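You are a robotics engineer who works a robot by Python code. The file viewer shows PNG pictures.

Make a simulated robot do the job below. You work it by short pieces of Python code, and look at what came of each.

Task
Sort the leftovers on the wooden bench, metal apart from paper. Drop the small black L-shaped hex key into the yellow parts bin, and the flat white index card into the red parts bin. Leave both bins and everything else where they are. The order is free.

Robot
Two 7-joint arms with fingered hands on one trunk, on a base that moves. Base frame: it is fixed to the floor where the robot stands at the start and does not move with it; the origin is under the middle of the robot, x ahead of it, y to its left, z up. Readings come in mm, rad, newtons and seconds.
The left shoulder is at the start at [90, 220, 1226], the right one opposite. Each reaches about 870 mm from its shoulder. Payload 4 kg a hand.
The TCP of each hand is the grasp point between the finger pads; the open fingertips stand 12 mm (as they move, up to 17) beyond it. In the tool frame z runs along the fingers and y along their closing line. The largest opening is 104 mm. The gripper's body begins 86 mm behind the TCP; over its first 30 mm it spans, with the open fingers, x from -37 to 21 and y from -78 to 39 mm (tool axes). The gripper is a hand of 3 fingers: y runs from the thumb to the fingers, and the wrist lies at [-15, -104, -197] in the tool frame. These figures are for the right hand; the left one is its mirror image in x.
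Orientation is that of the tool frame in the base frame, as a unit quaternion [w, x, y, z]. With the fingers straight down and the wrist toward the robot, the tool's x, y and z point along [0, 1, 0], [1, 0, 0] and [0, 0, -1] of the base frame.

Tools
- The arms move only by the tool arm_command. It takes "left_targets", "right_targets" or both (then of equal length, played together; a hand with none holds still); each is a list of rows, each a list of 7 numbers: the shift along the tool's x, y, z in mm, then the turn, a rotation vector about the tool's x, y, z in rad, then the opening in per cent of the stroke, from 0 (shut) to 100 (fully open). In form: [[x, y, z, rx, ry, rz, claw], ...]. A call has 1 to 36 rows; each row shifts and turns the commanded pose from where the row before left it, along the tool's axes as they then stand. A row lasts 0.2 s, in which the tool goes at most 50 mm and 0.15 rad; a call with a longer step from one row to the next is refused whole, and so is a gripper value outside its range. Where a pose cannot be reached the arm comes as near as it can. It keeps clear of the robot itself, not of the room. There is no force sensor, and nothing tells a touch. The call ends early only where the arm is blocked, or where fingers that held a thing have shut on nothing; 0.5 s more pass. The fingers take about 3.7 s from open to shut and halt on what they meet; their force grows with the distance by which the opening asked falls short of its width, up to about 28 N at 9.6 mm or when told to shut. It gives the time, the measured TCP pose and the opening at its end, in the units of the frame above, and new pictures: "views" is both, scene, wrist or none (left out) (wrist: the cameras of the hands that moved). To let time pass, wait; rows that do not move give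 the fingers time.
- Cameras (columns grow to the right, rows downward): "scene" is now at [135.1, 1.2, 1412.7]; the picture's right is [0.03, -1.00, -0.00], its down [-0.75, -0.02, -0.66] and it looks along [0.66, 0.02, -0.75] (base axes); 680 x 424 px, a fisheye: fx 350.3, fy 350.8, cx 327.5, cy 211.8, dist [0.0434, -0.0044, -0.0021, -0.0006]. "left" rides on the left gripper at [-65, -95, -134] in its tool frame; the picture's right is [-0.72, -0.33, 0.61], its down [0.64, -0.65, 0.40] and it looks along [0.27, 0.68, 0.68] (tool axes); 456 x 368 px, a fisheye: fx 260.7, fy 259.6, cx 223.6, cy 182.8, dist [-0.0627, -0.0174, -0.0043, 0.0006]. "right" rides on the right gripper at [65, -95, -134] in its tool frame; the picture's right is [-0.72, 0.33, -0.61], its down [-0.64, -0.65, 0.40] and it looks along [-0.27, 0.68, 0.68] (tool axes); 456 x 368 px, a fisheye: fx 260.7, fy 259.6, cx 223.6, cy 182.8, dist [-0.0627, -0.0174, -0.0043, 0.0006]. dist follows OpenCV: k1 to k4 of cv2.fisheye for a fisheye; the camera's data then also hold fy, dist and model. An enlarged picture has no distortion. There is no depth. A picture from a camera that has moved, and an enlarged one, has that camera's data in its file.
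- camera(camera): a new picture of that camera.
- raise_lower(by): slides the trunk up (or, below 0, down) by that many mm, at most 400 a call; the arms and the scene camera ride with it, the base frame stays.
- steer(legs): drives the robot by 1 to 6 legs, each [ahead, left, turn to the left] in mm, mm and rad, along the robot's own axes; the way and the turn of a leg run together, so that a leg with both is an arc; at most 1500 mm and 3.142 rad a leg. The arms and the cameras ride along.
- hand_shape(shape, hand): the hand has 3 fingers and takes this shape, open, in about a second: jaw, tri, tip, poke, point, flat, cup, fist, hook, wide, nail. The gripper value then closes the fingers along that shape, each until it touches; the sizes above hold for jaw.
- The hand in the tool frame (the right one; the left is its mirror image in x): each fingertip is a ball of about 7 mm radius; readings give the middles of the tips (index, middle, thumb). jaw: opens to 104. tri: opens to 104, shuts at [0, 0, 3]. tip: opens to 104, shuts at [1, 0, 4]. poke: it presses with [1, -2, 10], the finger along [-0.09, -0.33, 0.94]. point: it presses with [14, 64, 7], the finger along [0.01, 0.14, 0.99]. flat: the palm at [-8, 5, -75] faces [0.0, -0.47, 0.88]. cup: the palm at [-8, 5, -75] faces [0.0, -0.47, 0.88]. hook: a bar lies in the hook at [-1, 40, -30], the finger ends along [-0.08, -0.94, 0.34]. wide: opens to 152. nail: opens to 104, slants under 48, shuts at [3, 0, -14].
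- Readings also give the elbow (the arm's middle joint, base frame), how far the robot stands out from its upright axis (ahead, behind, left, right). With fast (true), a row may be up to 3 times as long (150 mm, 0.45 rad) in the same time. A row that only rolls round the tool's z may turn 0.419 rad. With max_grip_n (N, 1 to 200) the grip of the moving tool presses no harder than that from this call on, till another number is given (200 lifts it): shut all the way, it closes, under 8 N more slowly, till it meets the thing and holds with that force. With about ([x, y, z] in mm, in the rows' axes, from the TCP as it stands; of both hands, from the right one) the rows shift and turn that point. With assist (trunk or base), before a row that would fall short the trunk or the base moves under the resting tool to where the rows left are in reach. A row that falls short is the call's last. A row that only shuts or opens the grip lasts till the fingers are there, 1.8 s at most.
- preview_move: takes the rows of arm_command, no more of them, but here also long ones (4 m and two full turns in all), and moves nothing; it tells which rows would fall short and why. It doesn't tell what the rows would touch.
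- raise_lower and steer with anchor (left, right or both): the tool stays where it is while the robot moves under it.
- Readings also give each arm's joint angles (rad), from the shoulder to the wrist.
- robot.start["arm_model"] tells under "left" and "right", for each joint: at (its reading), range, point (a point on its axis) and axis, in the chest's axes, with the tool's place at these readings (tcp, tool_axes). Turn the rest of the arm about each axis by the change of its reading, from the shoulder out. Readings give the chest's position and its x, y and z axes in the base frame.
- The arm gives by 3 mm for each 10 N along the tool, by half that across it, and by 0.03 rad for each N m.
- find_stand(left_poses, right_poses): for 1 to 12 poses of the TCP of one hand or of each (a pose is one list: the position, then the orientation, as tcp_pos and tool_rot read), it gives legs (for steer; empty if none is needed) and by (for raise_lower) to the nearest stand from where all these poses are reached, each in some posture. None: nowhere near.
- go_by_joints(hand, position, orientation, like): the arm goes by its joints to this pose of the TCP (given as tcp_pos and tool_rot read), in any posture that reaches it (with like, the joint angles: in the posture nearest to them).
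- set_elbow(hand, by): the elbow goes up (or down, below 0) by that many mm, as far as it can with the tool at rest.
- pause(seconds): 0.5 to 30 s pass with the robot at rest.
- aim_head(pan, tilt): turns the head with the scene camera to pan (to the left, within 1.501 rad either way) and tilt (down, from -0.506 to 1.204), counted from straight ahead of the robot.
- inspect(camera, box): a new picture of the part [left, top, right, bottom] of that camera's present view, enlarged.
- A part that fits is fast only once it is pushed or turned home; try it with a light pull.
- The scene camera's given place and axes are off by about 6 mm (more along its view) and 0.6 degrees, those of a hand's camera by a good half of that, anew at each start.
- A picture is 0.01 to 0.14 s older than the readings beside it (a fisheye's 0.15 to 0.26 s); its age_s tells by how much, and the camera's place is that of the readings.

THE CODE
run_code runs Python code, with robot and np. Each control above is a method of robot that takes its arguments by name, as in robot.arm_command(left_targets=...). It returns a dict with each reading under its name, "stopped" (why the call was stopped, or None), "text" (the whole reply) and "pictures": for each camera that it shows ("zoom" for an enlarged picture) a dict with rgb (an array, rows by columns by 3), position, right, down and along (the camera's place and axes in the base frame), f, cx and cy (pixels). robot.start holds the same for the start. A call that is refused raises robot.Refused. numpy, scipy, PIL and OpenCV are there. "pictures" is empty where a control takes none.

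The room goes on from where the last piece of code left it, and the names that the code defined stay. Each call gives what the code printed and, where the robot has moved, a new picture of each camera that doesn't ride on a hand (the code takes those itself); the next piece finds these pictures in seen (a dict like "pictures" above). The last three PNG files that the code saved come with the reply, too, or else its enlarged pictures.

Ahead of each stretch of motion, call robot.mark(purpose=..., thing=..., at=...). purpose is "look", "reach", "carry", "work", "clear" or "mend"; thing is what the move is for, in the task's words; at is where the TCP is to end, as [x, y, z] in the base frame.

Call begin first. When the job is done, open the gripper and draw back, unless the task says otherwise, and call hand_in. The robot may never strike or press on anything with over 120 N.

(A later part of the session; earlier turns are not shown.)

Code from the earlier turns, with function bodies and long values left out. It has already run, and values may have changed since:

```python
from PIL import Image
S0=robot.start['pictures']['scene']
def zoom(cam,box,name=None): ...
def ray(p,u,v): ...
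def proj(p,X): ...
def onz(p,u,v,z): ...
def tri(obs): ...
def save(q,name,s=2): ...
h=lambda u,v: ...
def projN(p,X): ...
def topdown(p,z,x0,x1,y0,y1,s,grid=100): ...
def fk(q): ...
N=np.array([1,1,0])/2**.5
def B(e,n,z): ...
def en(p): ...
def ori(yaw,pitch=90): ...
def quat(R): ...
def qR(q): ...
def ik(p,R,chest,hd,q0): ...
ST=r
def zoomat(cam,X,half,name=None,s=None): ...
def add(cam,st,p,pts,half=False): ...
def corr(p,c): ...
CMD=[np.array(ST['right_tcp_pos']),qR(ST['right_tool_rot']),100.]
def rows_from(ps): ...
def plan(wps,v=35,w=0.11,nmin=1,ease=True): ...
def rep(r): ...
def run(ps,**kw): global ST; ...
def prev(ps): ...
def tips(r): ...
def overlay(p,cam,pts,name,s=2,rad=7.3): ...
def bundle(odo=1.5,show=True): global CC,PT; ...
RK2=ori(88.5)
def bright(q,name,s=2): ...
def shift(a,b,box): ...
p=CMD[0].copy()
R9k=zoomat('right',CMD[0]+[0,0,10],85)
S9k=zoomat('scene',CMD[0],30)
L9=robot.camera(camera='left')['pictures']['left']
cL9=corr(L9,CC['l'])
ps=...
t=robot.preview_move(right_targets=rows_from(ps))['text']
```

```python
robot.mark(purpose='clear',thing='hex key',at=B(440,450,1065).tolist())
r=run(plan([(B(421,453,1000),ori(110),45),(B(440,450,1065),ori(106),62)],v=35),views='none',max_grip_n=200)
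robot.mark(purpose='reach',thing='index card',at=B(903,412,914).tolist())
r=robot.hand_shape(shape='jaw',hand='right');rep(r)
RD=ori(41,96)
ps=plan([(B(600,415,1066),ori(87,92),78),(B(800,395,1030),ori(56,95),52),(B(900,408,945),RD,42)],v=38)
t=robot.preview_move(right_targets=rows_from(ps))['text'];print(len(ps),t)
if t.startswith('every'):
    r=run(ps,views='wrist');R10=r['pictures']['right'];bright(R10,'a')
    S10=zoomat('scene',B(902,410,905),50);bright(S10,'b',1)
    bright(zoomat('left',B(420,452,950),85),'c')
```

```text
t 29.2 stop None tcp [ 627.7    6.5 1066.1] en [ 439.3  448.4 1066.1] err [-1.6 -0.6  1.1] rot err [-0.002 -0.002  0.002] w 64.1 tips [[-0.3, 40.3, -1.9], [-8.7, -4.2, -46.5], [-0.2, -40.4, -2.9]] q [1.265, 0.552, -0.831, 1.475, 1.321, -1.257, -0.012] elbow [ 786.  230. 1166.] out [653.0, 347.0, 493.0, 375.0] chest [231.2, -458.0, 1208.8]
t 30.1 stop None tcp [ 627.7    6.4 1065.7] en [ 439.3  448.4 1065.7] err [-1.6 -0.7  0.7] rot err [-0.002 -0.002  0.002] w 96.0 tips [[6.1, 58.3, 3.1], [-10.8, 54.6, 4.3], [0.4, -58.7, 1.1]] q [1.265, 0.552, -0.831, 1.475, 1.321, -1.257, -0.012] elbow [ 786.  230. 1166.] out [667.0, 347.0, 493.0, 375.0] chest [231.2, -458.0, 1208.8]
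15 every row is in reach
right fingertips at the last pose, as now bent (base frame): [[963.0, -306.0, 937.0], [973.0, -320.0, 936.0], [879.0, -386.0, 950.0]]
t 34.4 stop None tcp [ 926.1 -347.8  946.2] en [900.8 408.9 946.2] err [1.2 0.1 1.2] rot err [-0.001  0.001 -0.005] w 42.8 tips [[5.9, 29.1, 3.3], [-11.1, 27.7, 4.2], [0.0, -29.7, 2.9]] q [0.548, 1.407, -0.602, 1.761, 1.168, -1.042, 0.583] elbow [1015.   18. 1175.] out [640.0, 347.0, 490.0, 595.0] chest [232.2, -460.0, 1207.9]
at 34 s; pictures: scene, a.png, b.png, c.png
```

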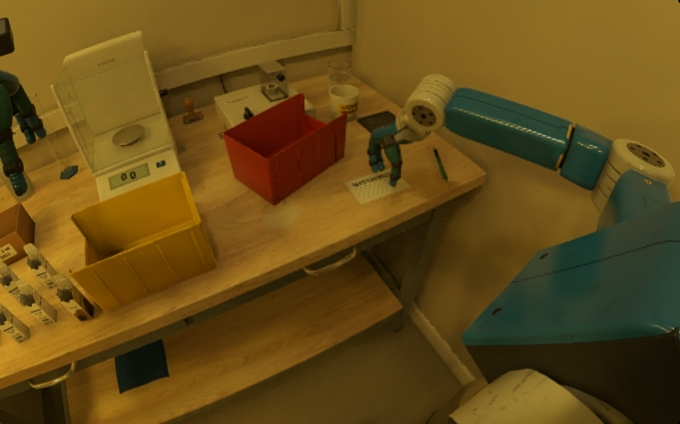

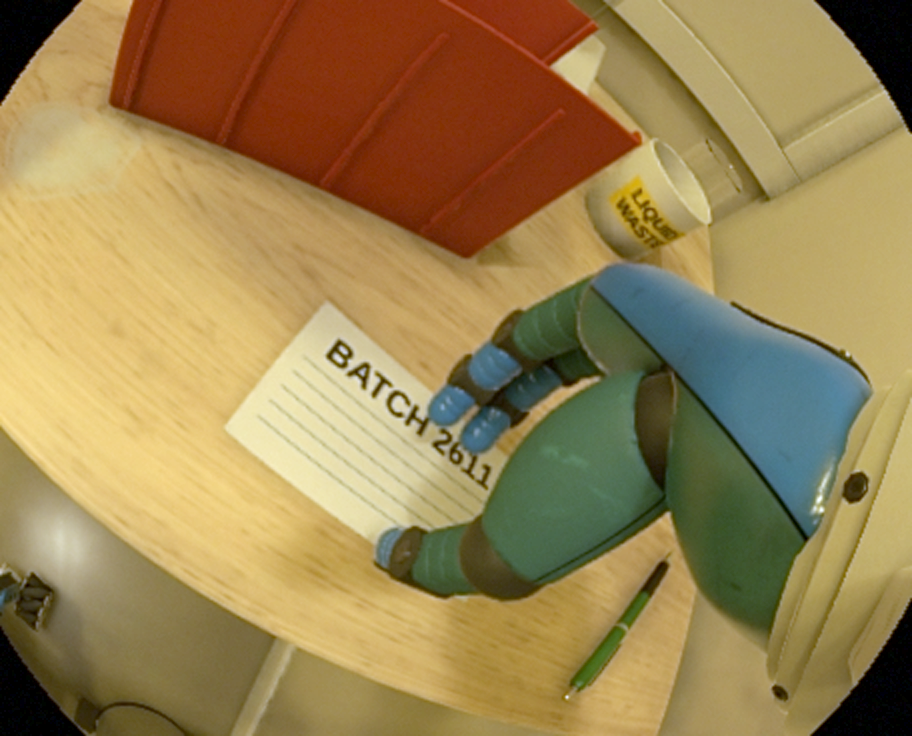

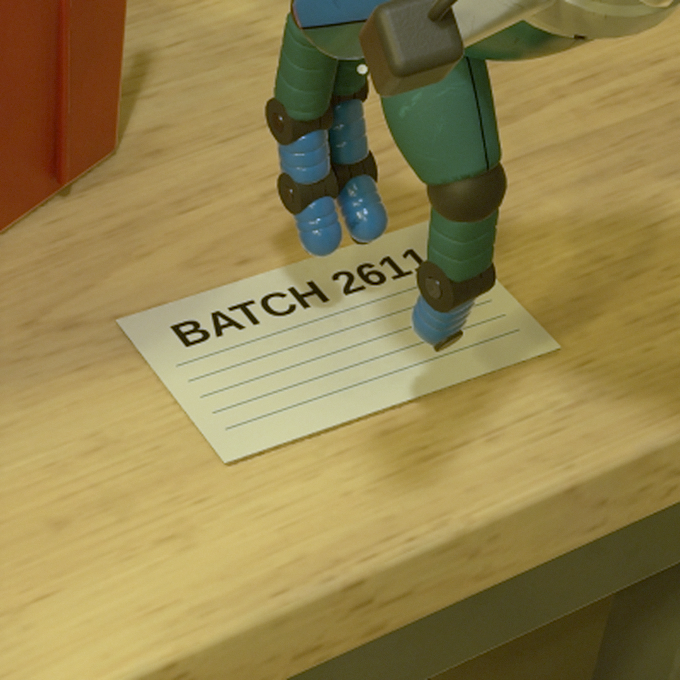

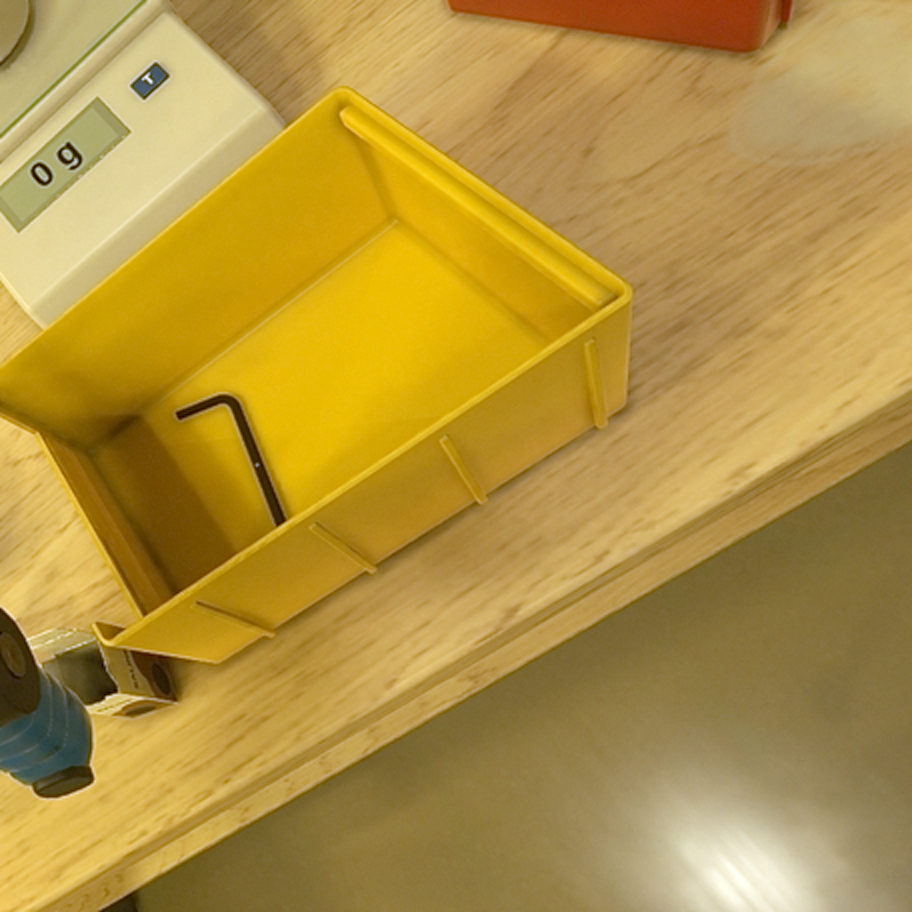

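```python
T10=tips(ST);print([en(x) for x in T10])
R10t=zoomat('right',(T10[0]+T10[1])/2+[0,0,8],28);overlay(R10t,'r',T10[:2],'a',rad=6.8)
R10c=zoomat('right',B(860,395,901),90);bright(R10c,'b')
S10t=zoomat('scene',(T10[0]+T10[2])/2,20);overlay(S10t,'s',T10,'c',1,rad=6.8)
```

```text
[array([896.744, 437.844, 939.91 ]), array([913.61 , 435.259, 939.138]), array([898.847, 379.142, 946.393])]
a [302.467 423.957]
a [492.898 625.162]
c [308.697 305.179]
c [360.514 294.526]
c [434.829 400.695]
at 34 s; pictures: a.png, b.png, c.png
```

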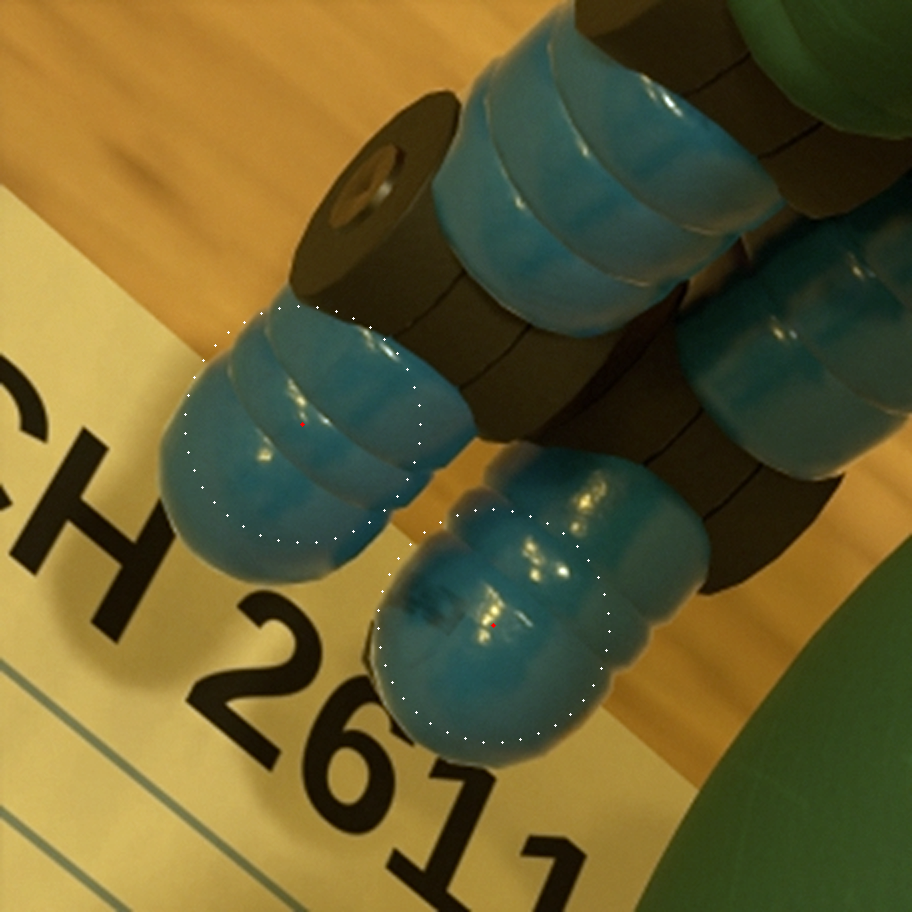

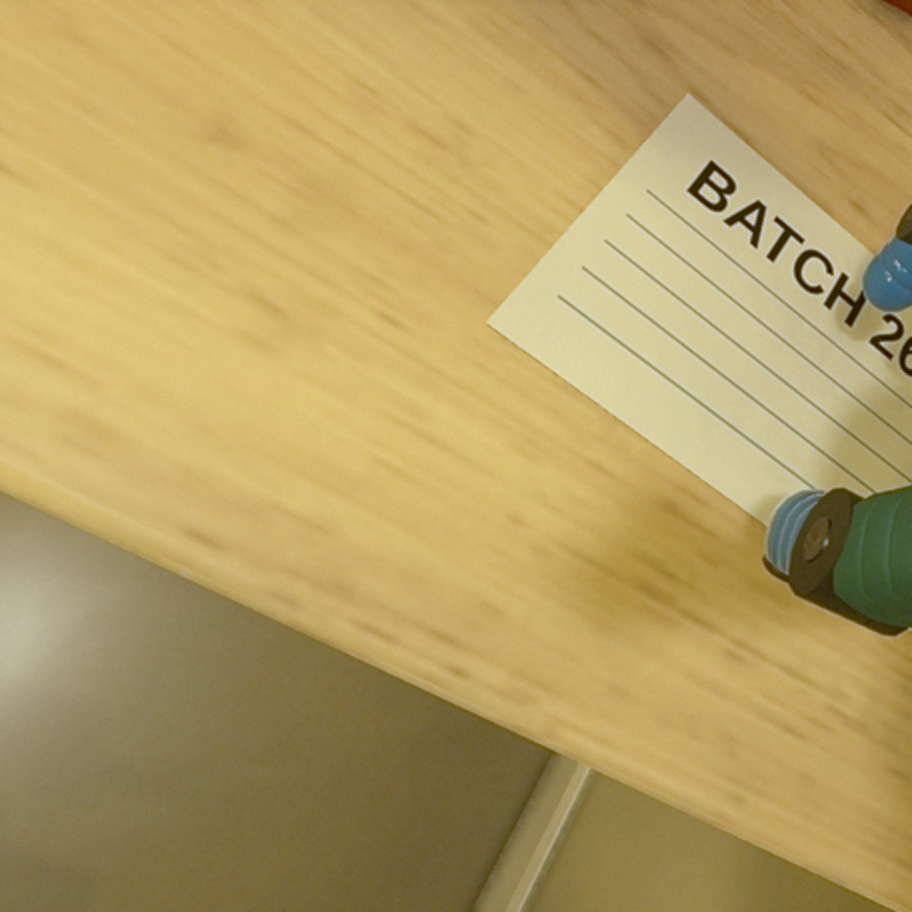

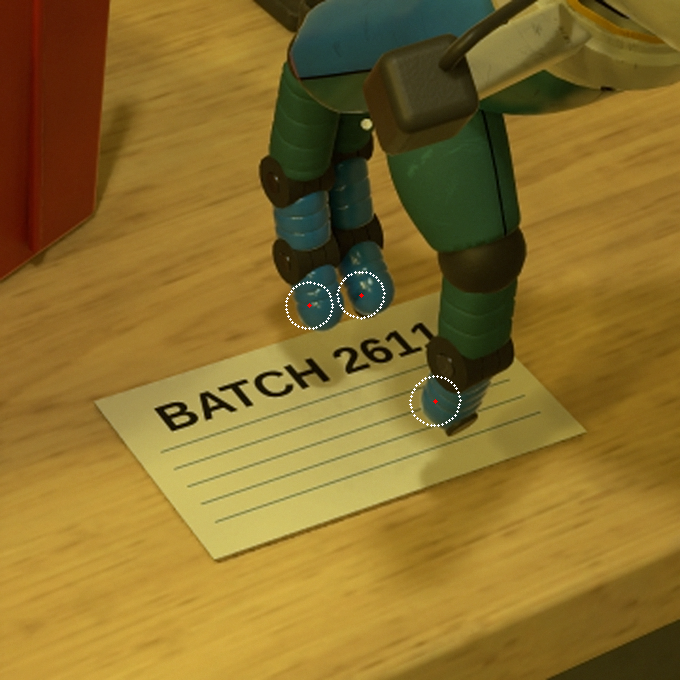

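```python
Rt=qR(ST['right_tool_rot']);pt=np.array(ST['right_tcp_pos'])
def ontoolx(p,cam,uv,x):
    o,d=ray(corr(p,CC[cam]),*uv);o=Rt.T@(o-pt);d=Rt.T@d;return o+d*(x-o[0])/d[0]
cR=corr(R10t,CC['r']);cS=corr(S10t,CC['s'])
for nm,a,b in (('index hub',(367,186),(281,263)),('index tip',(278,466),(316,307)),('mid tip',(491,648),(369,293))):
    X,e=tri([(cR,*h(*a)),(cS,*b)]);print(nm,Rt.T@(X-pt),e)
print(ontoolx(R10t,'r',h(367,186),13.5),ontoolx(R10t,'r',h(278,466),5.9),ontoolx(R10t,'r',h(491,648),-11.1),'mid nail',ontoolx(R10t,'r',h(364,665),-7.1),ontoolx(R10t,'r',h(410,742),-15.1))
add('r',1,R10c,dict(TL=(688,94),BL=(486,322)),1)
add('s',1,S10t,dict(TL=(95,403),BL=(217,559),BR=(585,432)))
bundle()
cR=corr(R10c,CC['r']);cS=corr(S10t,CC['s'])
for z in (901,903):
    print('edge',[en(onz(cR,*h(*uv),z-3)) for uv in ((0,491),(553,752),(905,912))],[en(onz(cR,*h(*uv),z)) for uv in ((688,94),(486,322))])
    print([en(onz(cS,*uv,z)) for uv in ((95,403),(217,559),(585,432))])
```

```text
index hub [ 16.705  27.879 -15.501] [0.0, 0.0]
index tip [ 8.236 21.358 -1.331] [0.0, 0.0]
mid tip [-9.617 22.132 -0.07 ] [0.6, 0.6]
[13.5   35.644 -8.043] [ 5.9   25.981  3.915] [-11.1    25.567   3.421] mid nail [-7.1   23.61   9.697] [-15.1    26.136  15.562]
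cost 16.560172000379236 odo [ 0.785 -0.077  0.   ] {'s': array([-4.228, -2.555,  4.03 ,  0.001, -0.006,  0.004]), 'l': array([ 1.24 ,  0.544, -1.615, -0.001,  0.005,  0.001]), 'r': array([-0.942, -1.312, -0.595,  0.003, -0.002, -0.001])}
BL [ 866.188 -314.251  906.19 ] [834.696 390.279 906.19 ] [1.107 0.672 1.986]
BR [ 948.353 -409.728  906.646] [960.308 380.866 906.646] [2.571 1.008 2.85 ]
TL [ 923.062 -265.042  905.156] [840.116 465.29  905.156] [1.212 0.653 1.427]
TR [1004.124 -360.428  907.438] [964.884 455.162 907.438] [3.046 1.103 3.15 ]
k5 [ 763.796 -216.933  907.8  ] [693.481 386.691 907.8  ] [1.018 0.682 1.603]
kl [ 718.552 -204.357  904.794] [652.595 363.591 904.794] [0.862 0.703 1.522]
ks [ 815.511 -197.449  905.268] [716.271 437.036 905.268] [1.408 0.797 1.805]
m5 [ 835.725 -239.032  906.902] [759.968 421.925 906.902] [1.083 1.074 1.743]
ml [ 789.446 -238.53   902.863] [726.889 389.557 902.863] [0.799 0.991 1.572]
card [np.float64(125.2), np.float64(126.0), np.float64(75.2), np.float64(74.4)]
edge [array([793.264, 333.279, 898.   ]), array([890.642, 333.079, 898.   ]), array([978.418, 333.87 , 898.   ])] [array([839.995, 468.633, 901.   ]), array([834.531, 392.408, 901.   ])]
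[array([842.68 , 468.838, 901.   ]), array([838.655, 393.14 , 901.   ]), array([965.524, 385.239, 901.   ])]
edge [array([793.628, 333.269, 900.   ]), array([889.992, 333.072, 900.   ]), array([976.852, 333.854, 900.   ])] [array([839.87, 467.19, 903.  ]), array([834.464, 391.772, 903.   ])]
[array([841.462, 466.898, 903.   ]), array([837.452, 391.494, 903.   ]), array([963.828, 383.623, 903.   ])]
at 34 s; pictures: none, as the robot has not moved
```

```python
r=run([(B(899,408,z),RD,42) for z in (936,926,919,915,912.5)],views='none')
T11=tips(ST);print([en(x) for x in T11])
R11t=zoomat('right',(T11[0]+T11[1])/2,28);bright(R11t,'a')
S11t=zoomat('scene',(T10[0]+T10[2])/2,20);bright(S11t,'b',1)
ds=shift(S10t,S11t,(400,180,520,290))-shift(S10t,S11t,(140,380,240,450))
print(ds,proj(S11t,pt+[0,0,50]-30*N+B(-1,0,-32.5))-proj(S11t,pt+[0,0,50]-30*N))
```

```text
t 35.8 stop None tcp [ 924.2 -346.4  917. ] en [898.4 408.6 917. ] err [0.  0.8 4.5] rot err [-0.01   0.    -0.005] w 42.7 tips [[5.9, 28.2, 5.0], [-11.1, 27.7, 4.2], [0.0, -29.7, 2.9]] q [0.538, 1.381, -0.658, 1.745, 1.117, -0.981, 0.609] elbow [1010.   20. 1167.] out [640.0, 347.0, 491.0, 592.0] chest [230.8, -460.4, 1207.2]
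[array([894.345, 436.491, 909.357]), array([911.283, 434.967, 910.184]), array([896.514, 378.788, 916.927])]
[-29.743  88.782] [-18.399  94.851]
at 36 s; pictures: scene, a.png, b.png
```

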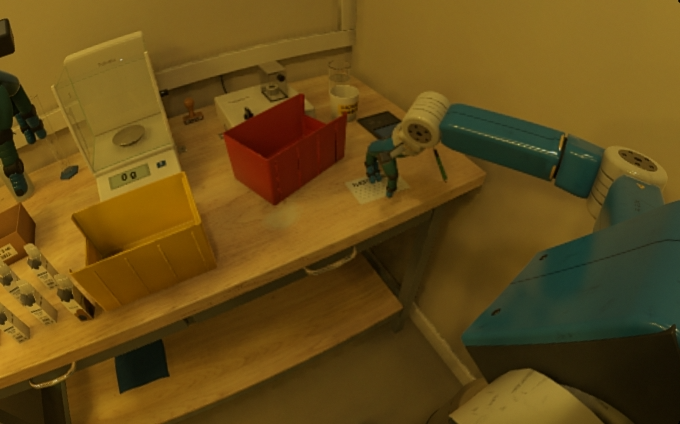

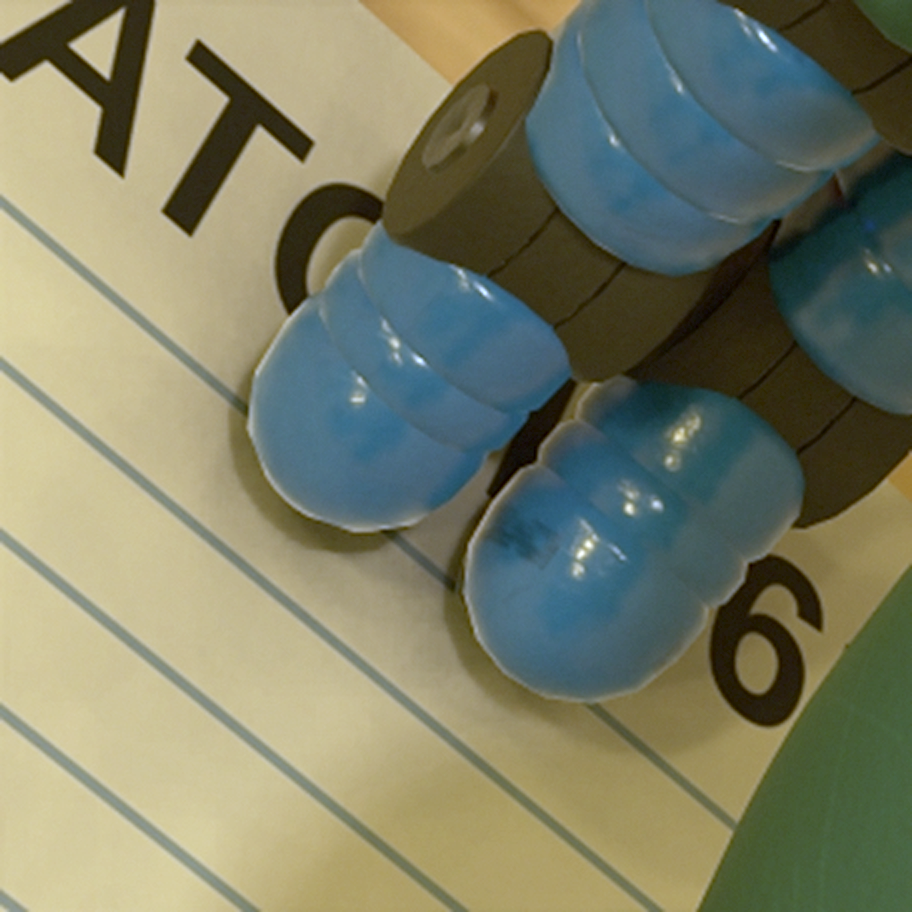

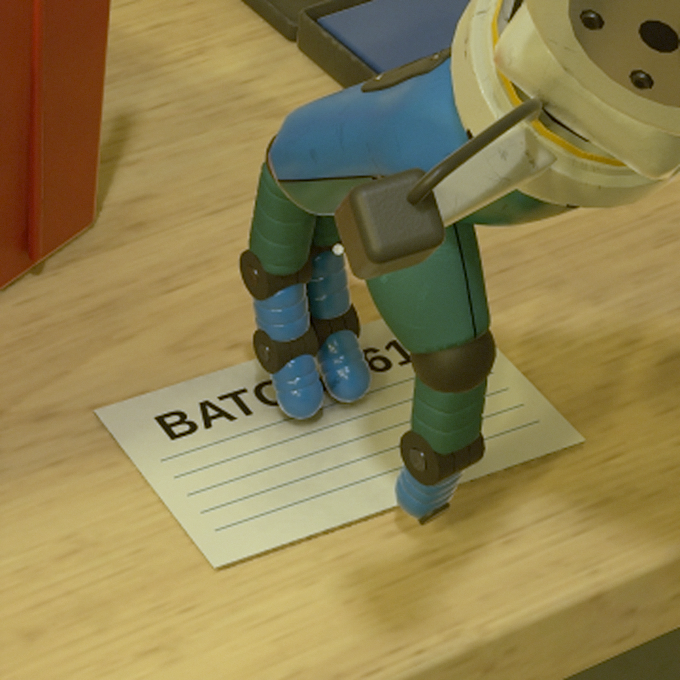

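```python
robot.mark(purpose='work',thing='index card',at=B(901,327,913).tolist())
r=run(plan([(B(899.6,383,912.5),ori(42.2,96),42)],v=8),views='none')
S12t=zoomat('scene',B(902,385,915),20);bright(S12t,'b',1)
T12=tips(ST);bright(zoomat('right',(T12[0]+T12[1])/2,28),'a')
```

```text
t 37.3 stop None tcp [ 906.5 -364.4  916.5] en [898.7 383.3 916.5] err [-0.4  0.9  4. ] rot err [-0.01  -0.003 -0.004] w 42.7 tips [[5.9, 28.2, 5.0], [-11.1, 27.7, 4.2], [0.0, -29.7, 2.9]] q [0.468, 1.454, -0.635, 1.833, 1.126, -0.942, 0.634] elbow [1023.   -0. 1183.] out [616.0, 347.0, 491.0, 599.0] chest [231.2, -460.8, 1207.1]
at 37 s; pictures: scene, b.png, a.png
```

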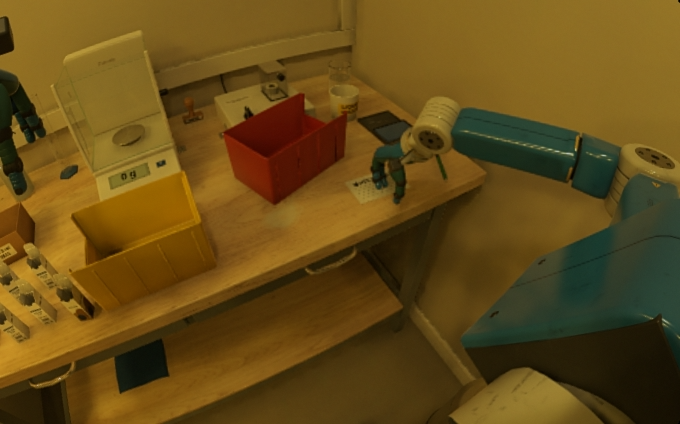

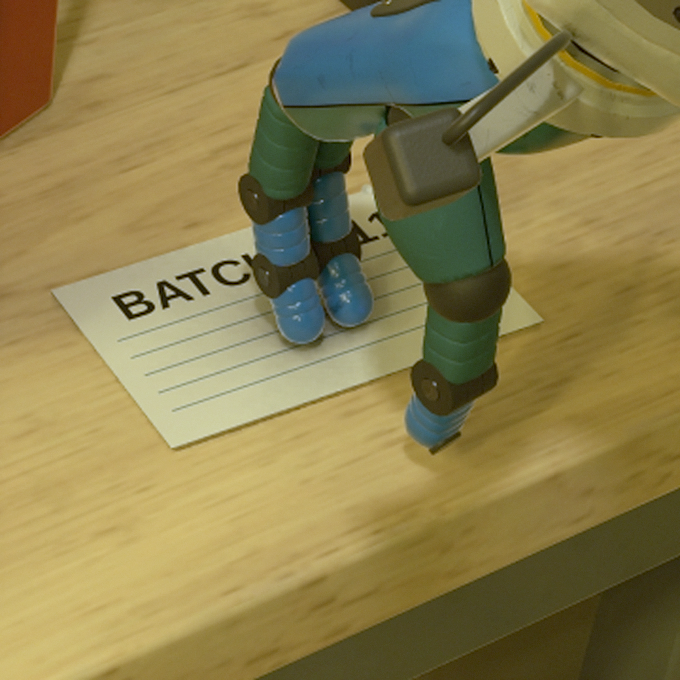

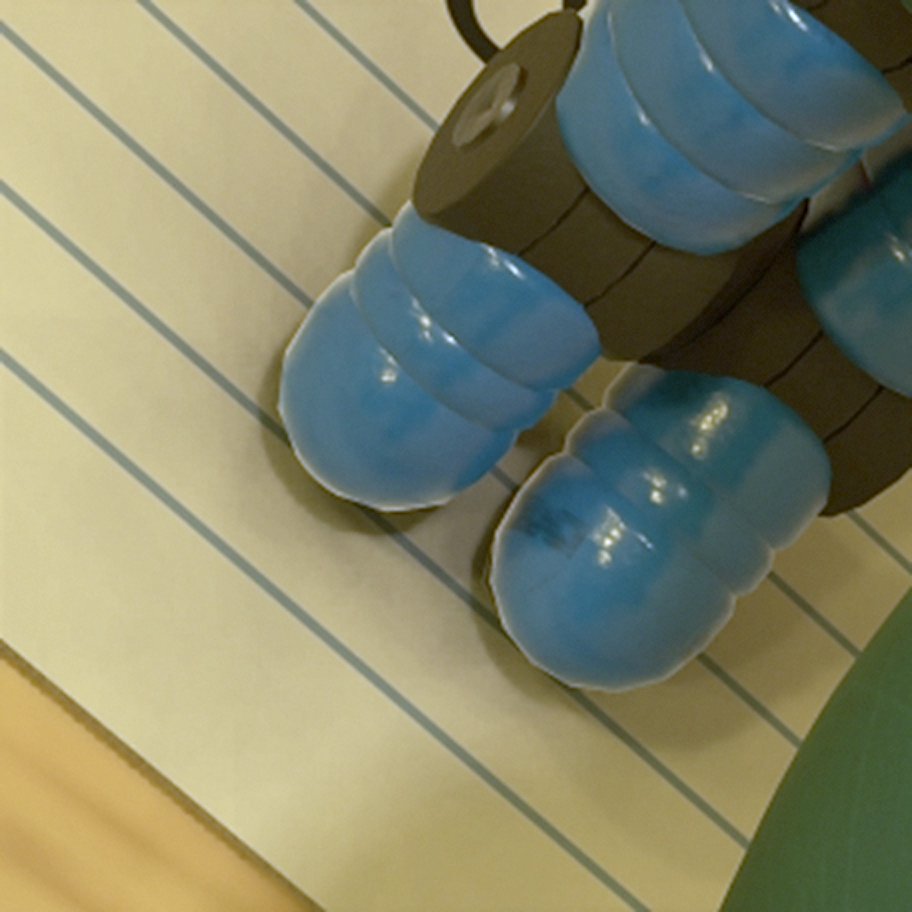

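```python
Rl=qR(ST['left_tool_rot']);pl=np.array(ST['left_tcp_pos']);TLf=pl+np.array(ST['left_fingertips'])@Rl.T
Lt=zoomat('left',(TLf[0]+TLf[1])/2+[0,0,15],28);bright(Lt,'a')
im=S0['rgb'][0:160,560:680];Image.fromarray(np.clip(im*np.array([2,2,3.]),0,255).astype('u1')).resize((720,960),Image.LANCZOS).save('b.png')
St=zoomat('scene',TLf[0],40);bright(St,'c',1)
cS=corr(S12t,CC['s']);print([en(onz(cS,*uv,901)) for uv in ((52,291),(172,448),(542,321))])
```

```text
[array([842.96 , 468.884, 901.   ]), array([838.129, 393.039, 901.   ]), array([965.536, 384.94 , 901.   ])]
at 37 s; pictures: a.png, b.png, c.png
```

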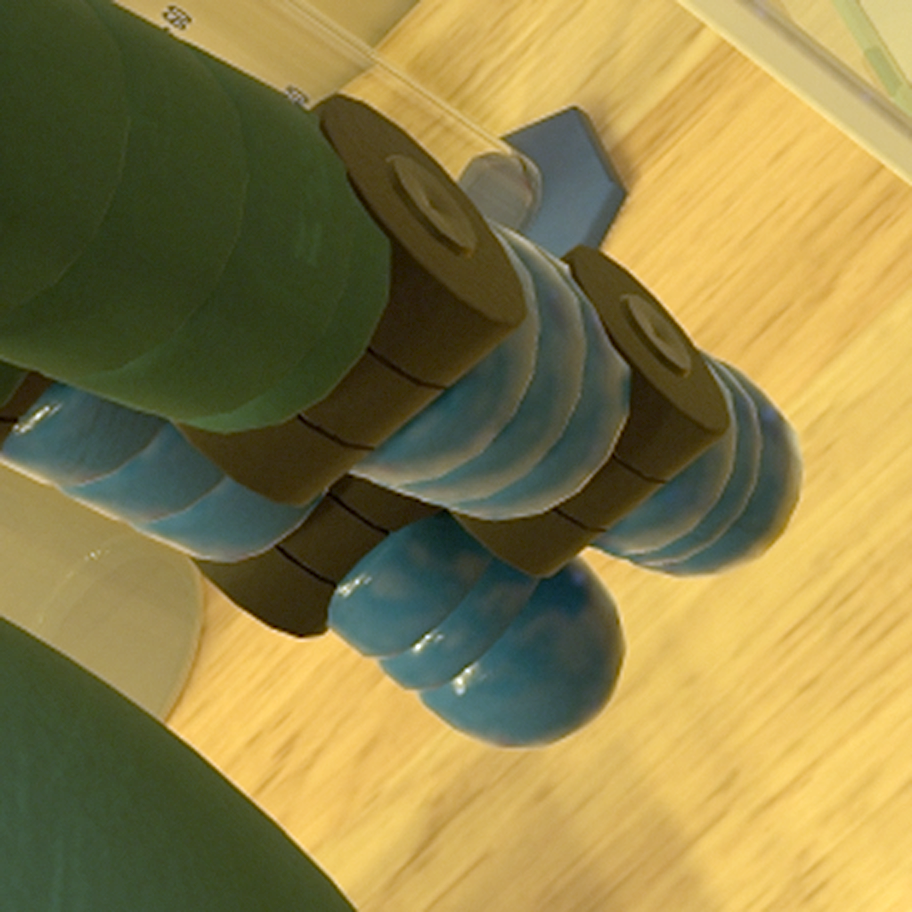

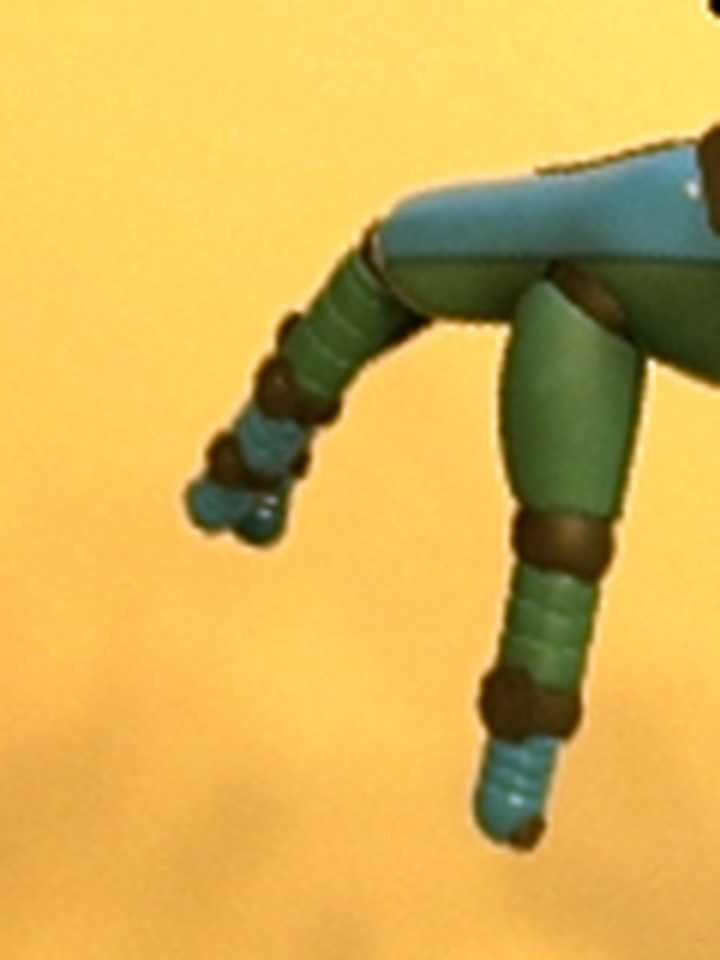

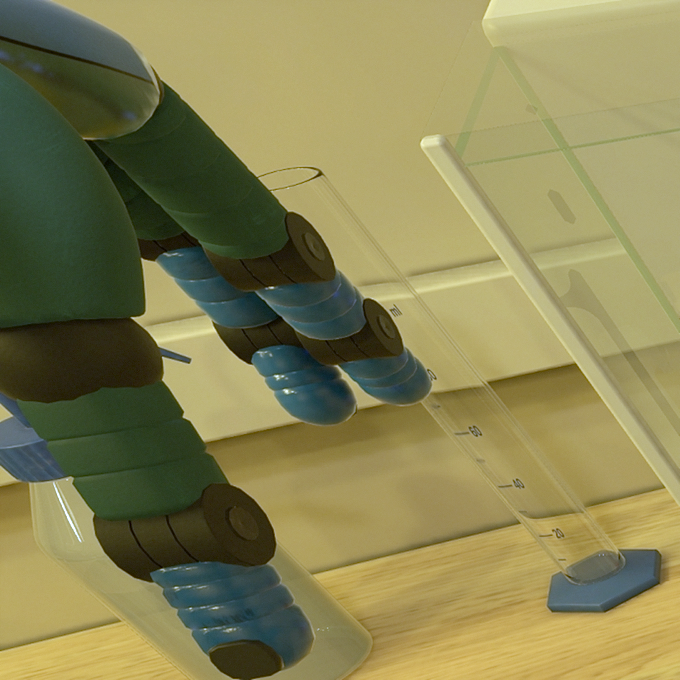

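```python
Rt,pt=Rl,pl
for nm,a,b,x in (('idx DIP hub',(657,334),(383,326),-14),('idx tip',(700,473),(400,373),-6.5),('mid DIP',(330,535),(256,333),11),('mid tip',(520,641),(323,392),11)):
    print(nm,ontoolx(Lt,'l',h(*a),x),ontoolx(St,'s',b,x))
RD2=ori(41,66)
ti=np.array([5.8,57.6,3.7]);tm=np.array([-10.3,59.4,3.5]);tt=np.array([.1,-59.1,2.1])
PD=B(901,424,908)-RD2@((ti+tm)/2)
print(en(PD),[en(PD+RD2@x) for x in (ti,tm,tt)])
print('top thickness',[ (lambda o,d:en(o+d*(333-o@N)/(d@N)))(*ray(cS,*uv)) for uv in ((255,678),(678,490))])
```

```text
idx DIP hub [-14.     53.507 -10.965] [-14.     46.545 -17.631]
idx tip [-6.5   57.98   3.385] [-6.5   56.268 -1.84 ]
mid DIP [ 11.     59.42  -12.145] [ 11.     51.802 -19.696]
mid tip [11.    59.943  5.366] [11.    57.908 -0.36 ]
[894.925 369.384 887.495] [array([892.915, 423.782, 907.543]), array([909.085, 424.218, 908.457]), array([891.119, 316.384, 861.538])]
top thickness [array([830.243, 333.   , 865.239]), array([983.744, 333.   , 865.213])]
at 37 s; pictures: none, as the robot has not moved
```

```python
robot.mark(purpose='mend',thing='index card',at=PD.tolist())
ps=[];n=13
for i in range(1,n+1):
    s=i/n;c=min(100,42+5.3*i);u=np.clip((i-2)/(n-2),0,1);u=u*u*(3-2*u)
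    R=ori(42.2-1.2*s,96-30*u);y=7+.515*c
    f=B(902.5-1.5*s,411+13*s**2,np.interp(i,[0,2,6,n],[906,921,925,917]))
    p=f-R@np.array([-2.25,y,3.6]);ps.append((p,R,c))
    print(en(p).round(),'thumb(lagging)',en(p+R@np.array([0,-max(29,y-8),2.5])).round())
t=robot.preview_move(right_targets=rows_from(ps))['text'];print(t)
if t.startswith('every'):
    r=run(ps,views='wrist');bright(r['pictures']['right'],'a')
    T13=tips(ST);print([en(x) for x in T13])
    S13t=zoomat('scene',B(902,385,905),20);bright(S13t,'b',1)
```

```text
[899. 380. 920.] thumb(lagging) [897. 351. 921.]
[898. 378. 928.] thumb(lagging) [897. 349. 929.]
[898. 376. 929.] thumb(lagging) [896. 346. 929.]
[898. 373. 929.] thumb(lagging) [896. 342. 928.]
[897. 371. 928.] thumb(lagging) [895. 337. 926.]
[897. 369. 926.] thumb(lagging) [895. 332. 922.]
[897. 367. 922.] thumb(lagging) [894. 328. 914.]
[896. 366. 917.] thumb(lagging) [894. 325. 906.]
[896. 365. 911.] thumb(lagging) [893. 322. 897.]
[896. 365. 906.] thumb(lagging) [893. 320. 888.]
[895. 365. 901.] thumb(lagging) [892. 319. 881.]
[895. 367. 898.] thumb(lagging) [892. 322. 876.]
[895. 369. 896.] thumb(lagging) [892. 324. 874.]
every row is in reach
right fingertips at the last pose, as now bent (base frame): [[909.0, -349.0, 905.0], [921.0, -362.0, 906.0], [873.0, -389.0, 882.0]]
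t 40.4 stop None tcp [ 891.7 -370.8  899.1] en [892.7 368.3 899.1] err [-2.3  0.8  2.6] rot err [ 0.001  0.003 -0.003] w 101.9 tips [[5.7, 57.1, 3.2], [-10.6, 59.2, 4.1], [1.2, -59.8, 1.0]] q [-0.11, 1.367, -0.316, 2.061, 0.129, -0.597, 1.285] elbow [1023.  -91. 1129.] out [605.0, 347.0, 490.0, 612.0] chest [231.6, -461.3, 1207.1]
[array([890.573, 422.082, 919.334]), array([906.988, 423.291, 919.342]), array([887.93 , 314.272, 873.941])]
at 40 s; pictures: scene, a.png, b.png
```

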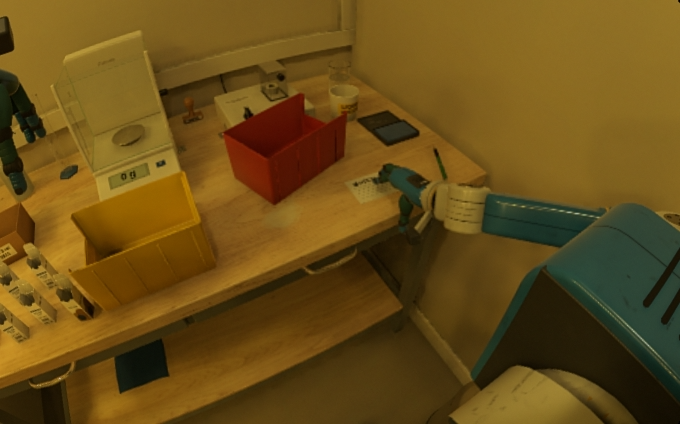

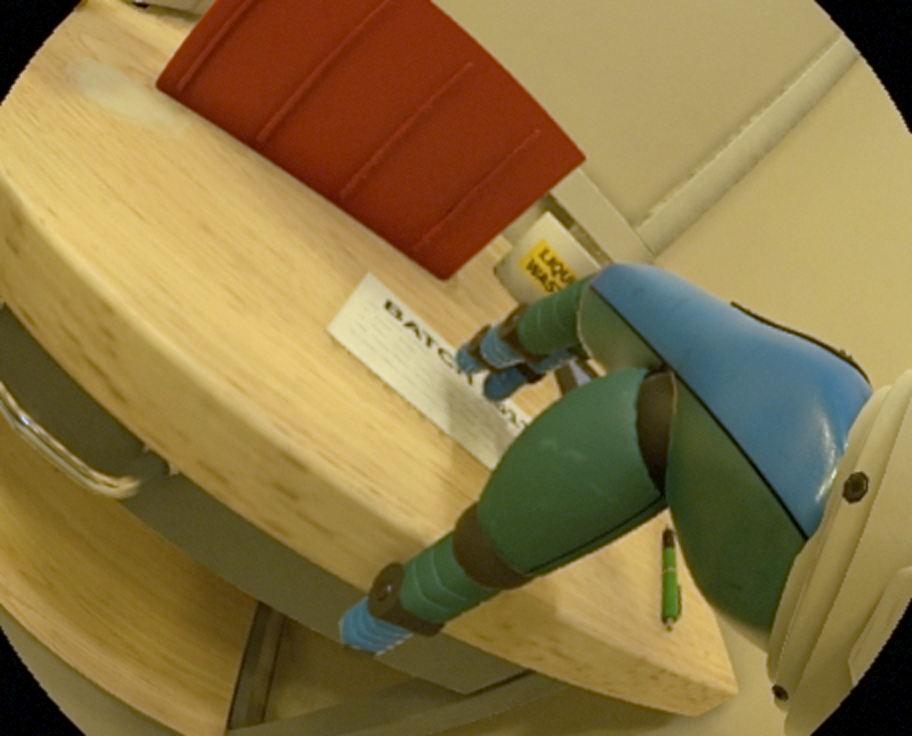

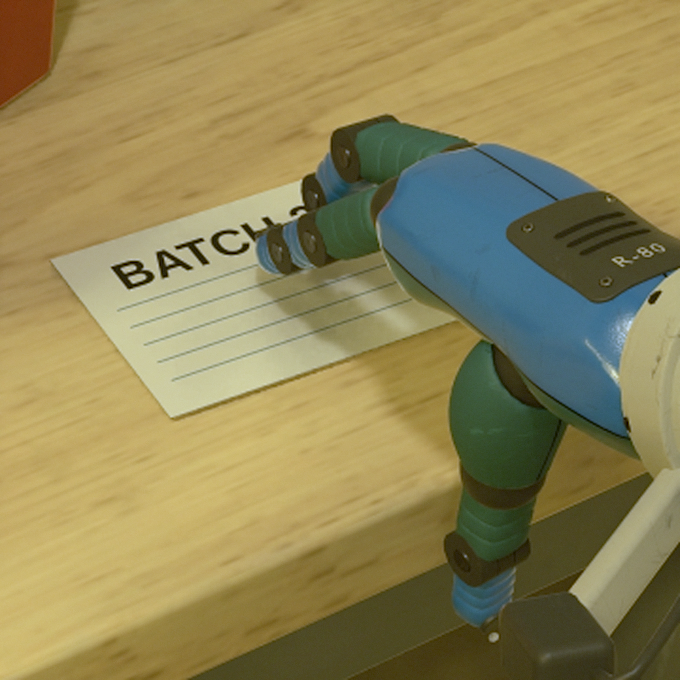

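```python
robot.mark(purpose='work',thing='index card',at=(CMD[0]+B(4,-80,-14)).tolist())
p=CMD[0].copy()
r=run([(p+B(*d),RD2,100) for d in ((2,2,-6),(2,2,-11),(2,2,-14),(2,0,-14),(2,-6,-14),(2,-13,-14))],views='none')
T14=tips(ST);print([en(x) for x in T14])
S14t=zoomat('scene',B(902,385,905),20);bright(S14t,'b',1);bright(zoomat('right',(T14[0]+T14[1])/2,40),'a')
print(shift(S13t,S14t,(105,250,170,300)),shift(S13t,S14t,(15,30,80,110)))
```

```text
t 42.0 stop None tcp [ 885.5 -382.5  885.5] en [896.6 355.7 885.5] err [-0.7 -0.3  3. ] rot err [-0.008  0.003 -0.004] w 100.6 tips [[5.0, 59.4, 2.6], [-10.9, 60.9, 3.0], [1.2, -59.8, 1.0]] q [-0.175, 1.346, -0.297, 2.063, 0.047, -0.571, 1.325] elbow [1022. -101. 1128.] out [605.0, 347.0, 491.0, 610.0] chest [231.7, -460.6, 1209.2]
[array([895.21 , 411.03 , 907.725]), array([911.176, 411.528, 907.97 ]), array([891.896, 301.845, 859.837])]
[23.876 28.838] [0.5   4.375]
at 42 s; pictures: scene, b.png, a.png
```

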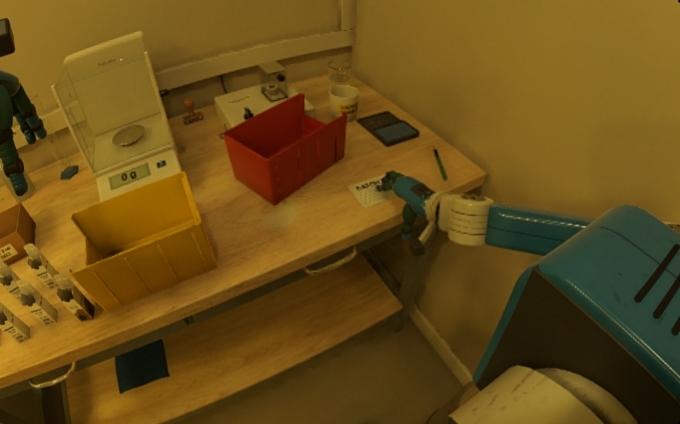

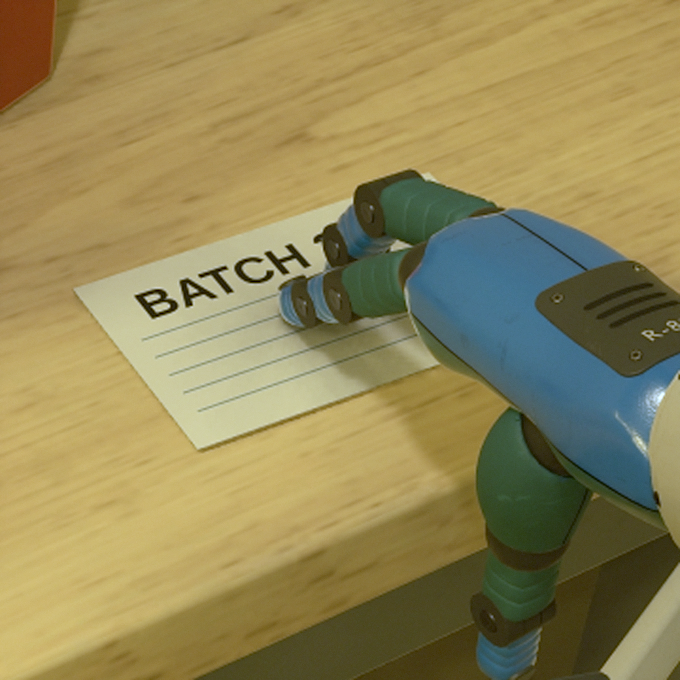

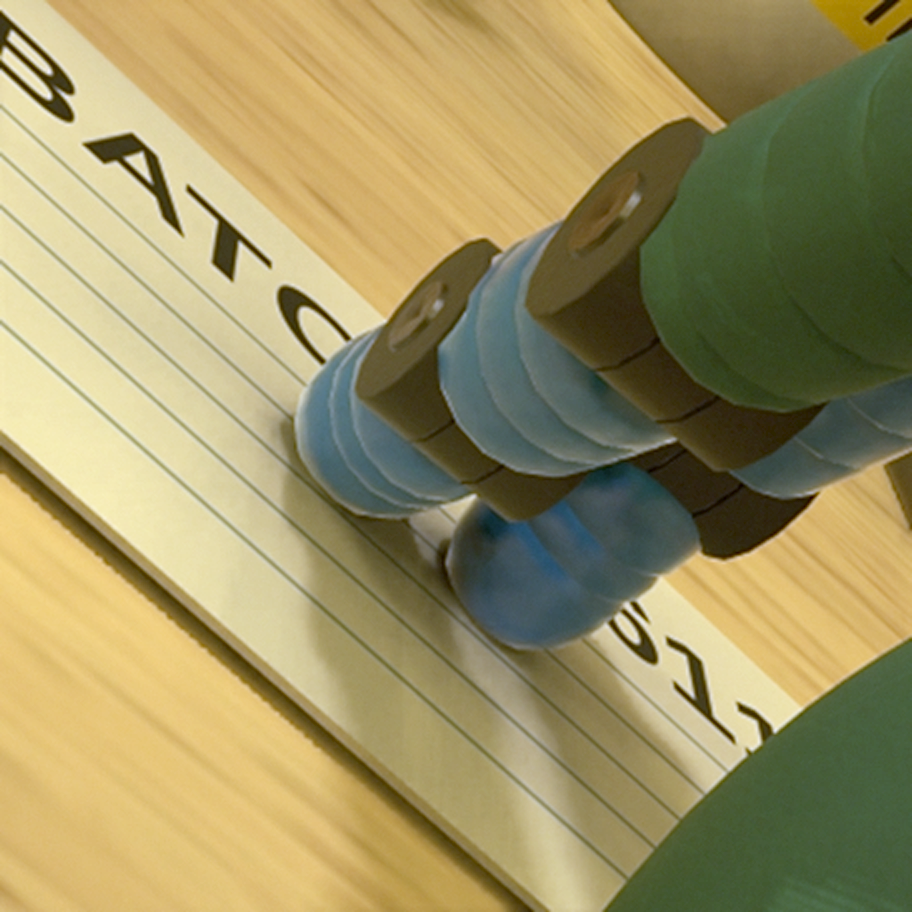

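```python
cS=corr(S14t,CC['s']);q=[en(onz(cS,*uv,902)) for uv in ((73,288),(197,450),(430,173))];print(q)
cn=(q[1][1]+q[2][1])/2;print('centre n',cn)
d=min(cn-344.5,69)
ps=plan([(CMD[0]+B(3,-d,0),ori(44,66),100)],v=10)
t=robot.preview_move(right_targets=rows_from(ps))['text'];print(t)
if t.startswith('every'):
    r=run(ps,views='none')
    T15=tips(ST);print([en(x) for x in T15])
    S15t=zoomat('scene',B(895,340,905),20);bright(S15t,'b',1);R15=zoomat('right',B(880,335,900),80);bright(R15,'a')
```

```text
[array([842.487, 455.445, 902.   ]), array([837.639, 378.835, 902.   ]), array([970.274, 447.331, 902.   ])]
centre n 413.08316253788644
every row is in reach
right fingertips at the last pose, as now bent (base frame): [[874.0, -390.0, 905.0], [888.0, -401.0, 906.0], [800.0, -471.0, 858.0]]
t 44.3 stop None tcp [ 838.7 -432.8  886.6] en [899.1 287.  886.6] err [-1.1  0.   4.1] rot err [-0.012 -0.003 -0.003] w 99.2 tips [[5.0, 59.4, 2.6], [-10.6, 59.8, 4.3], [1.2, -59.8, 1.0]] q [-0.55, 1.356, -0.044, 2.187, -0.089, -0.471, 1.395] elbow [1022. -166. 1148.] out [605.0, 347.0, 491.0, 609.0] chest [231.5, -460.7, 1209.0]
[array([894.904, 342.158, 909.003]), array([910.524, 342.976, 907.682]), array([897.101, 233.111, 860.736])]
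at 44 s; pictures: scene, b.png, a.png
```

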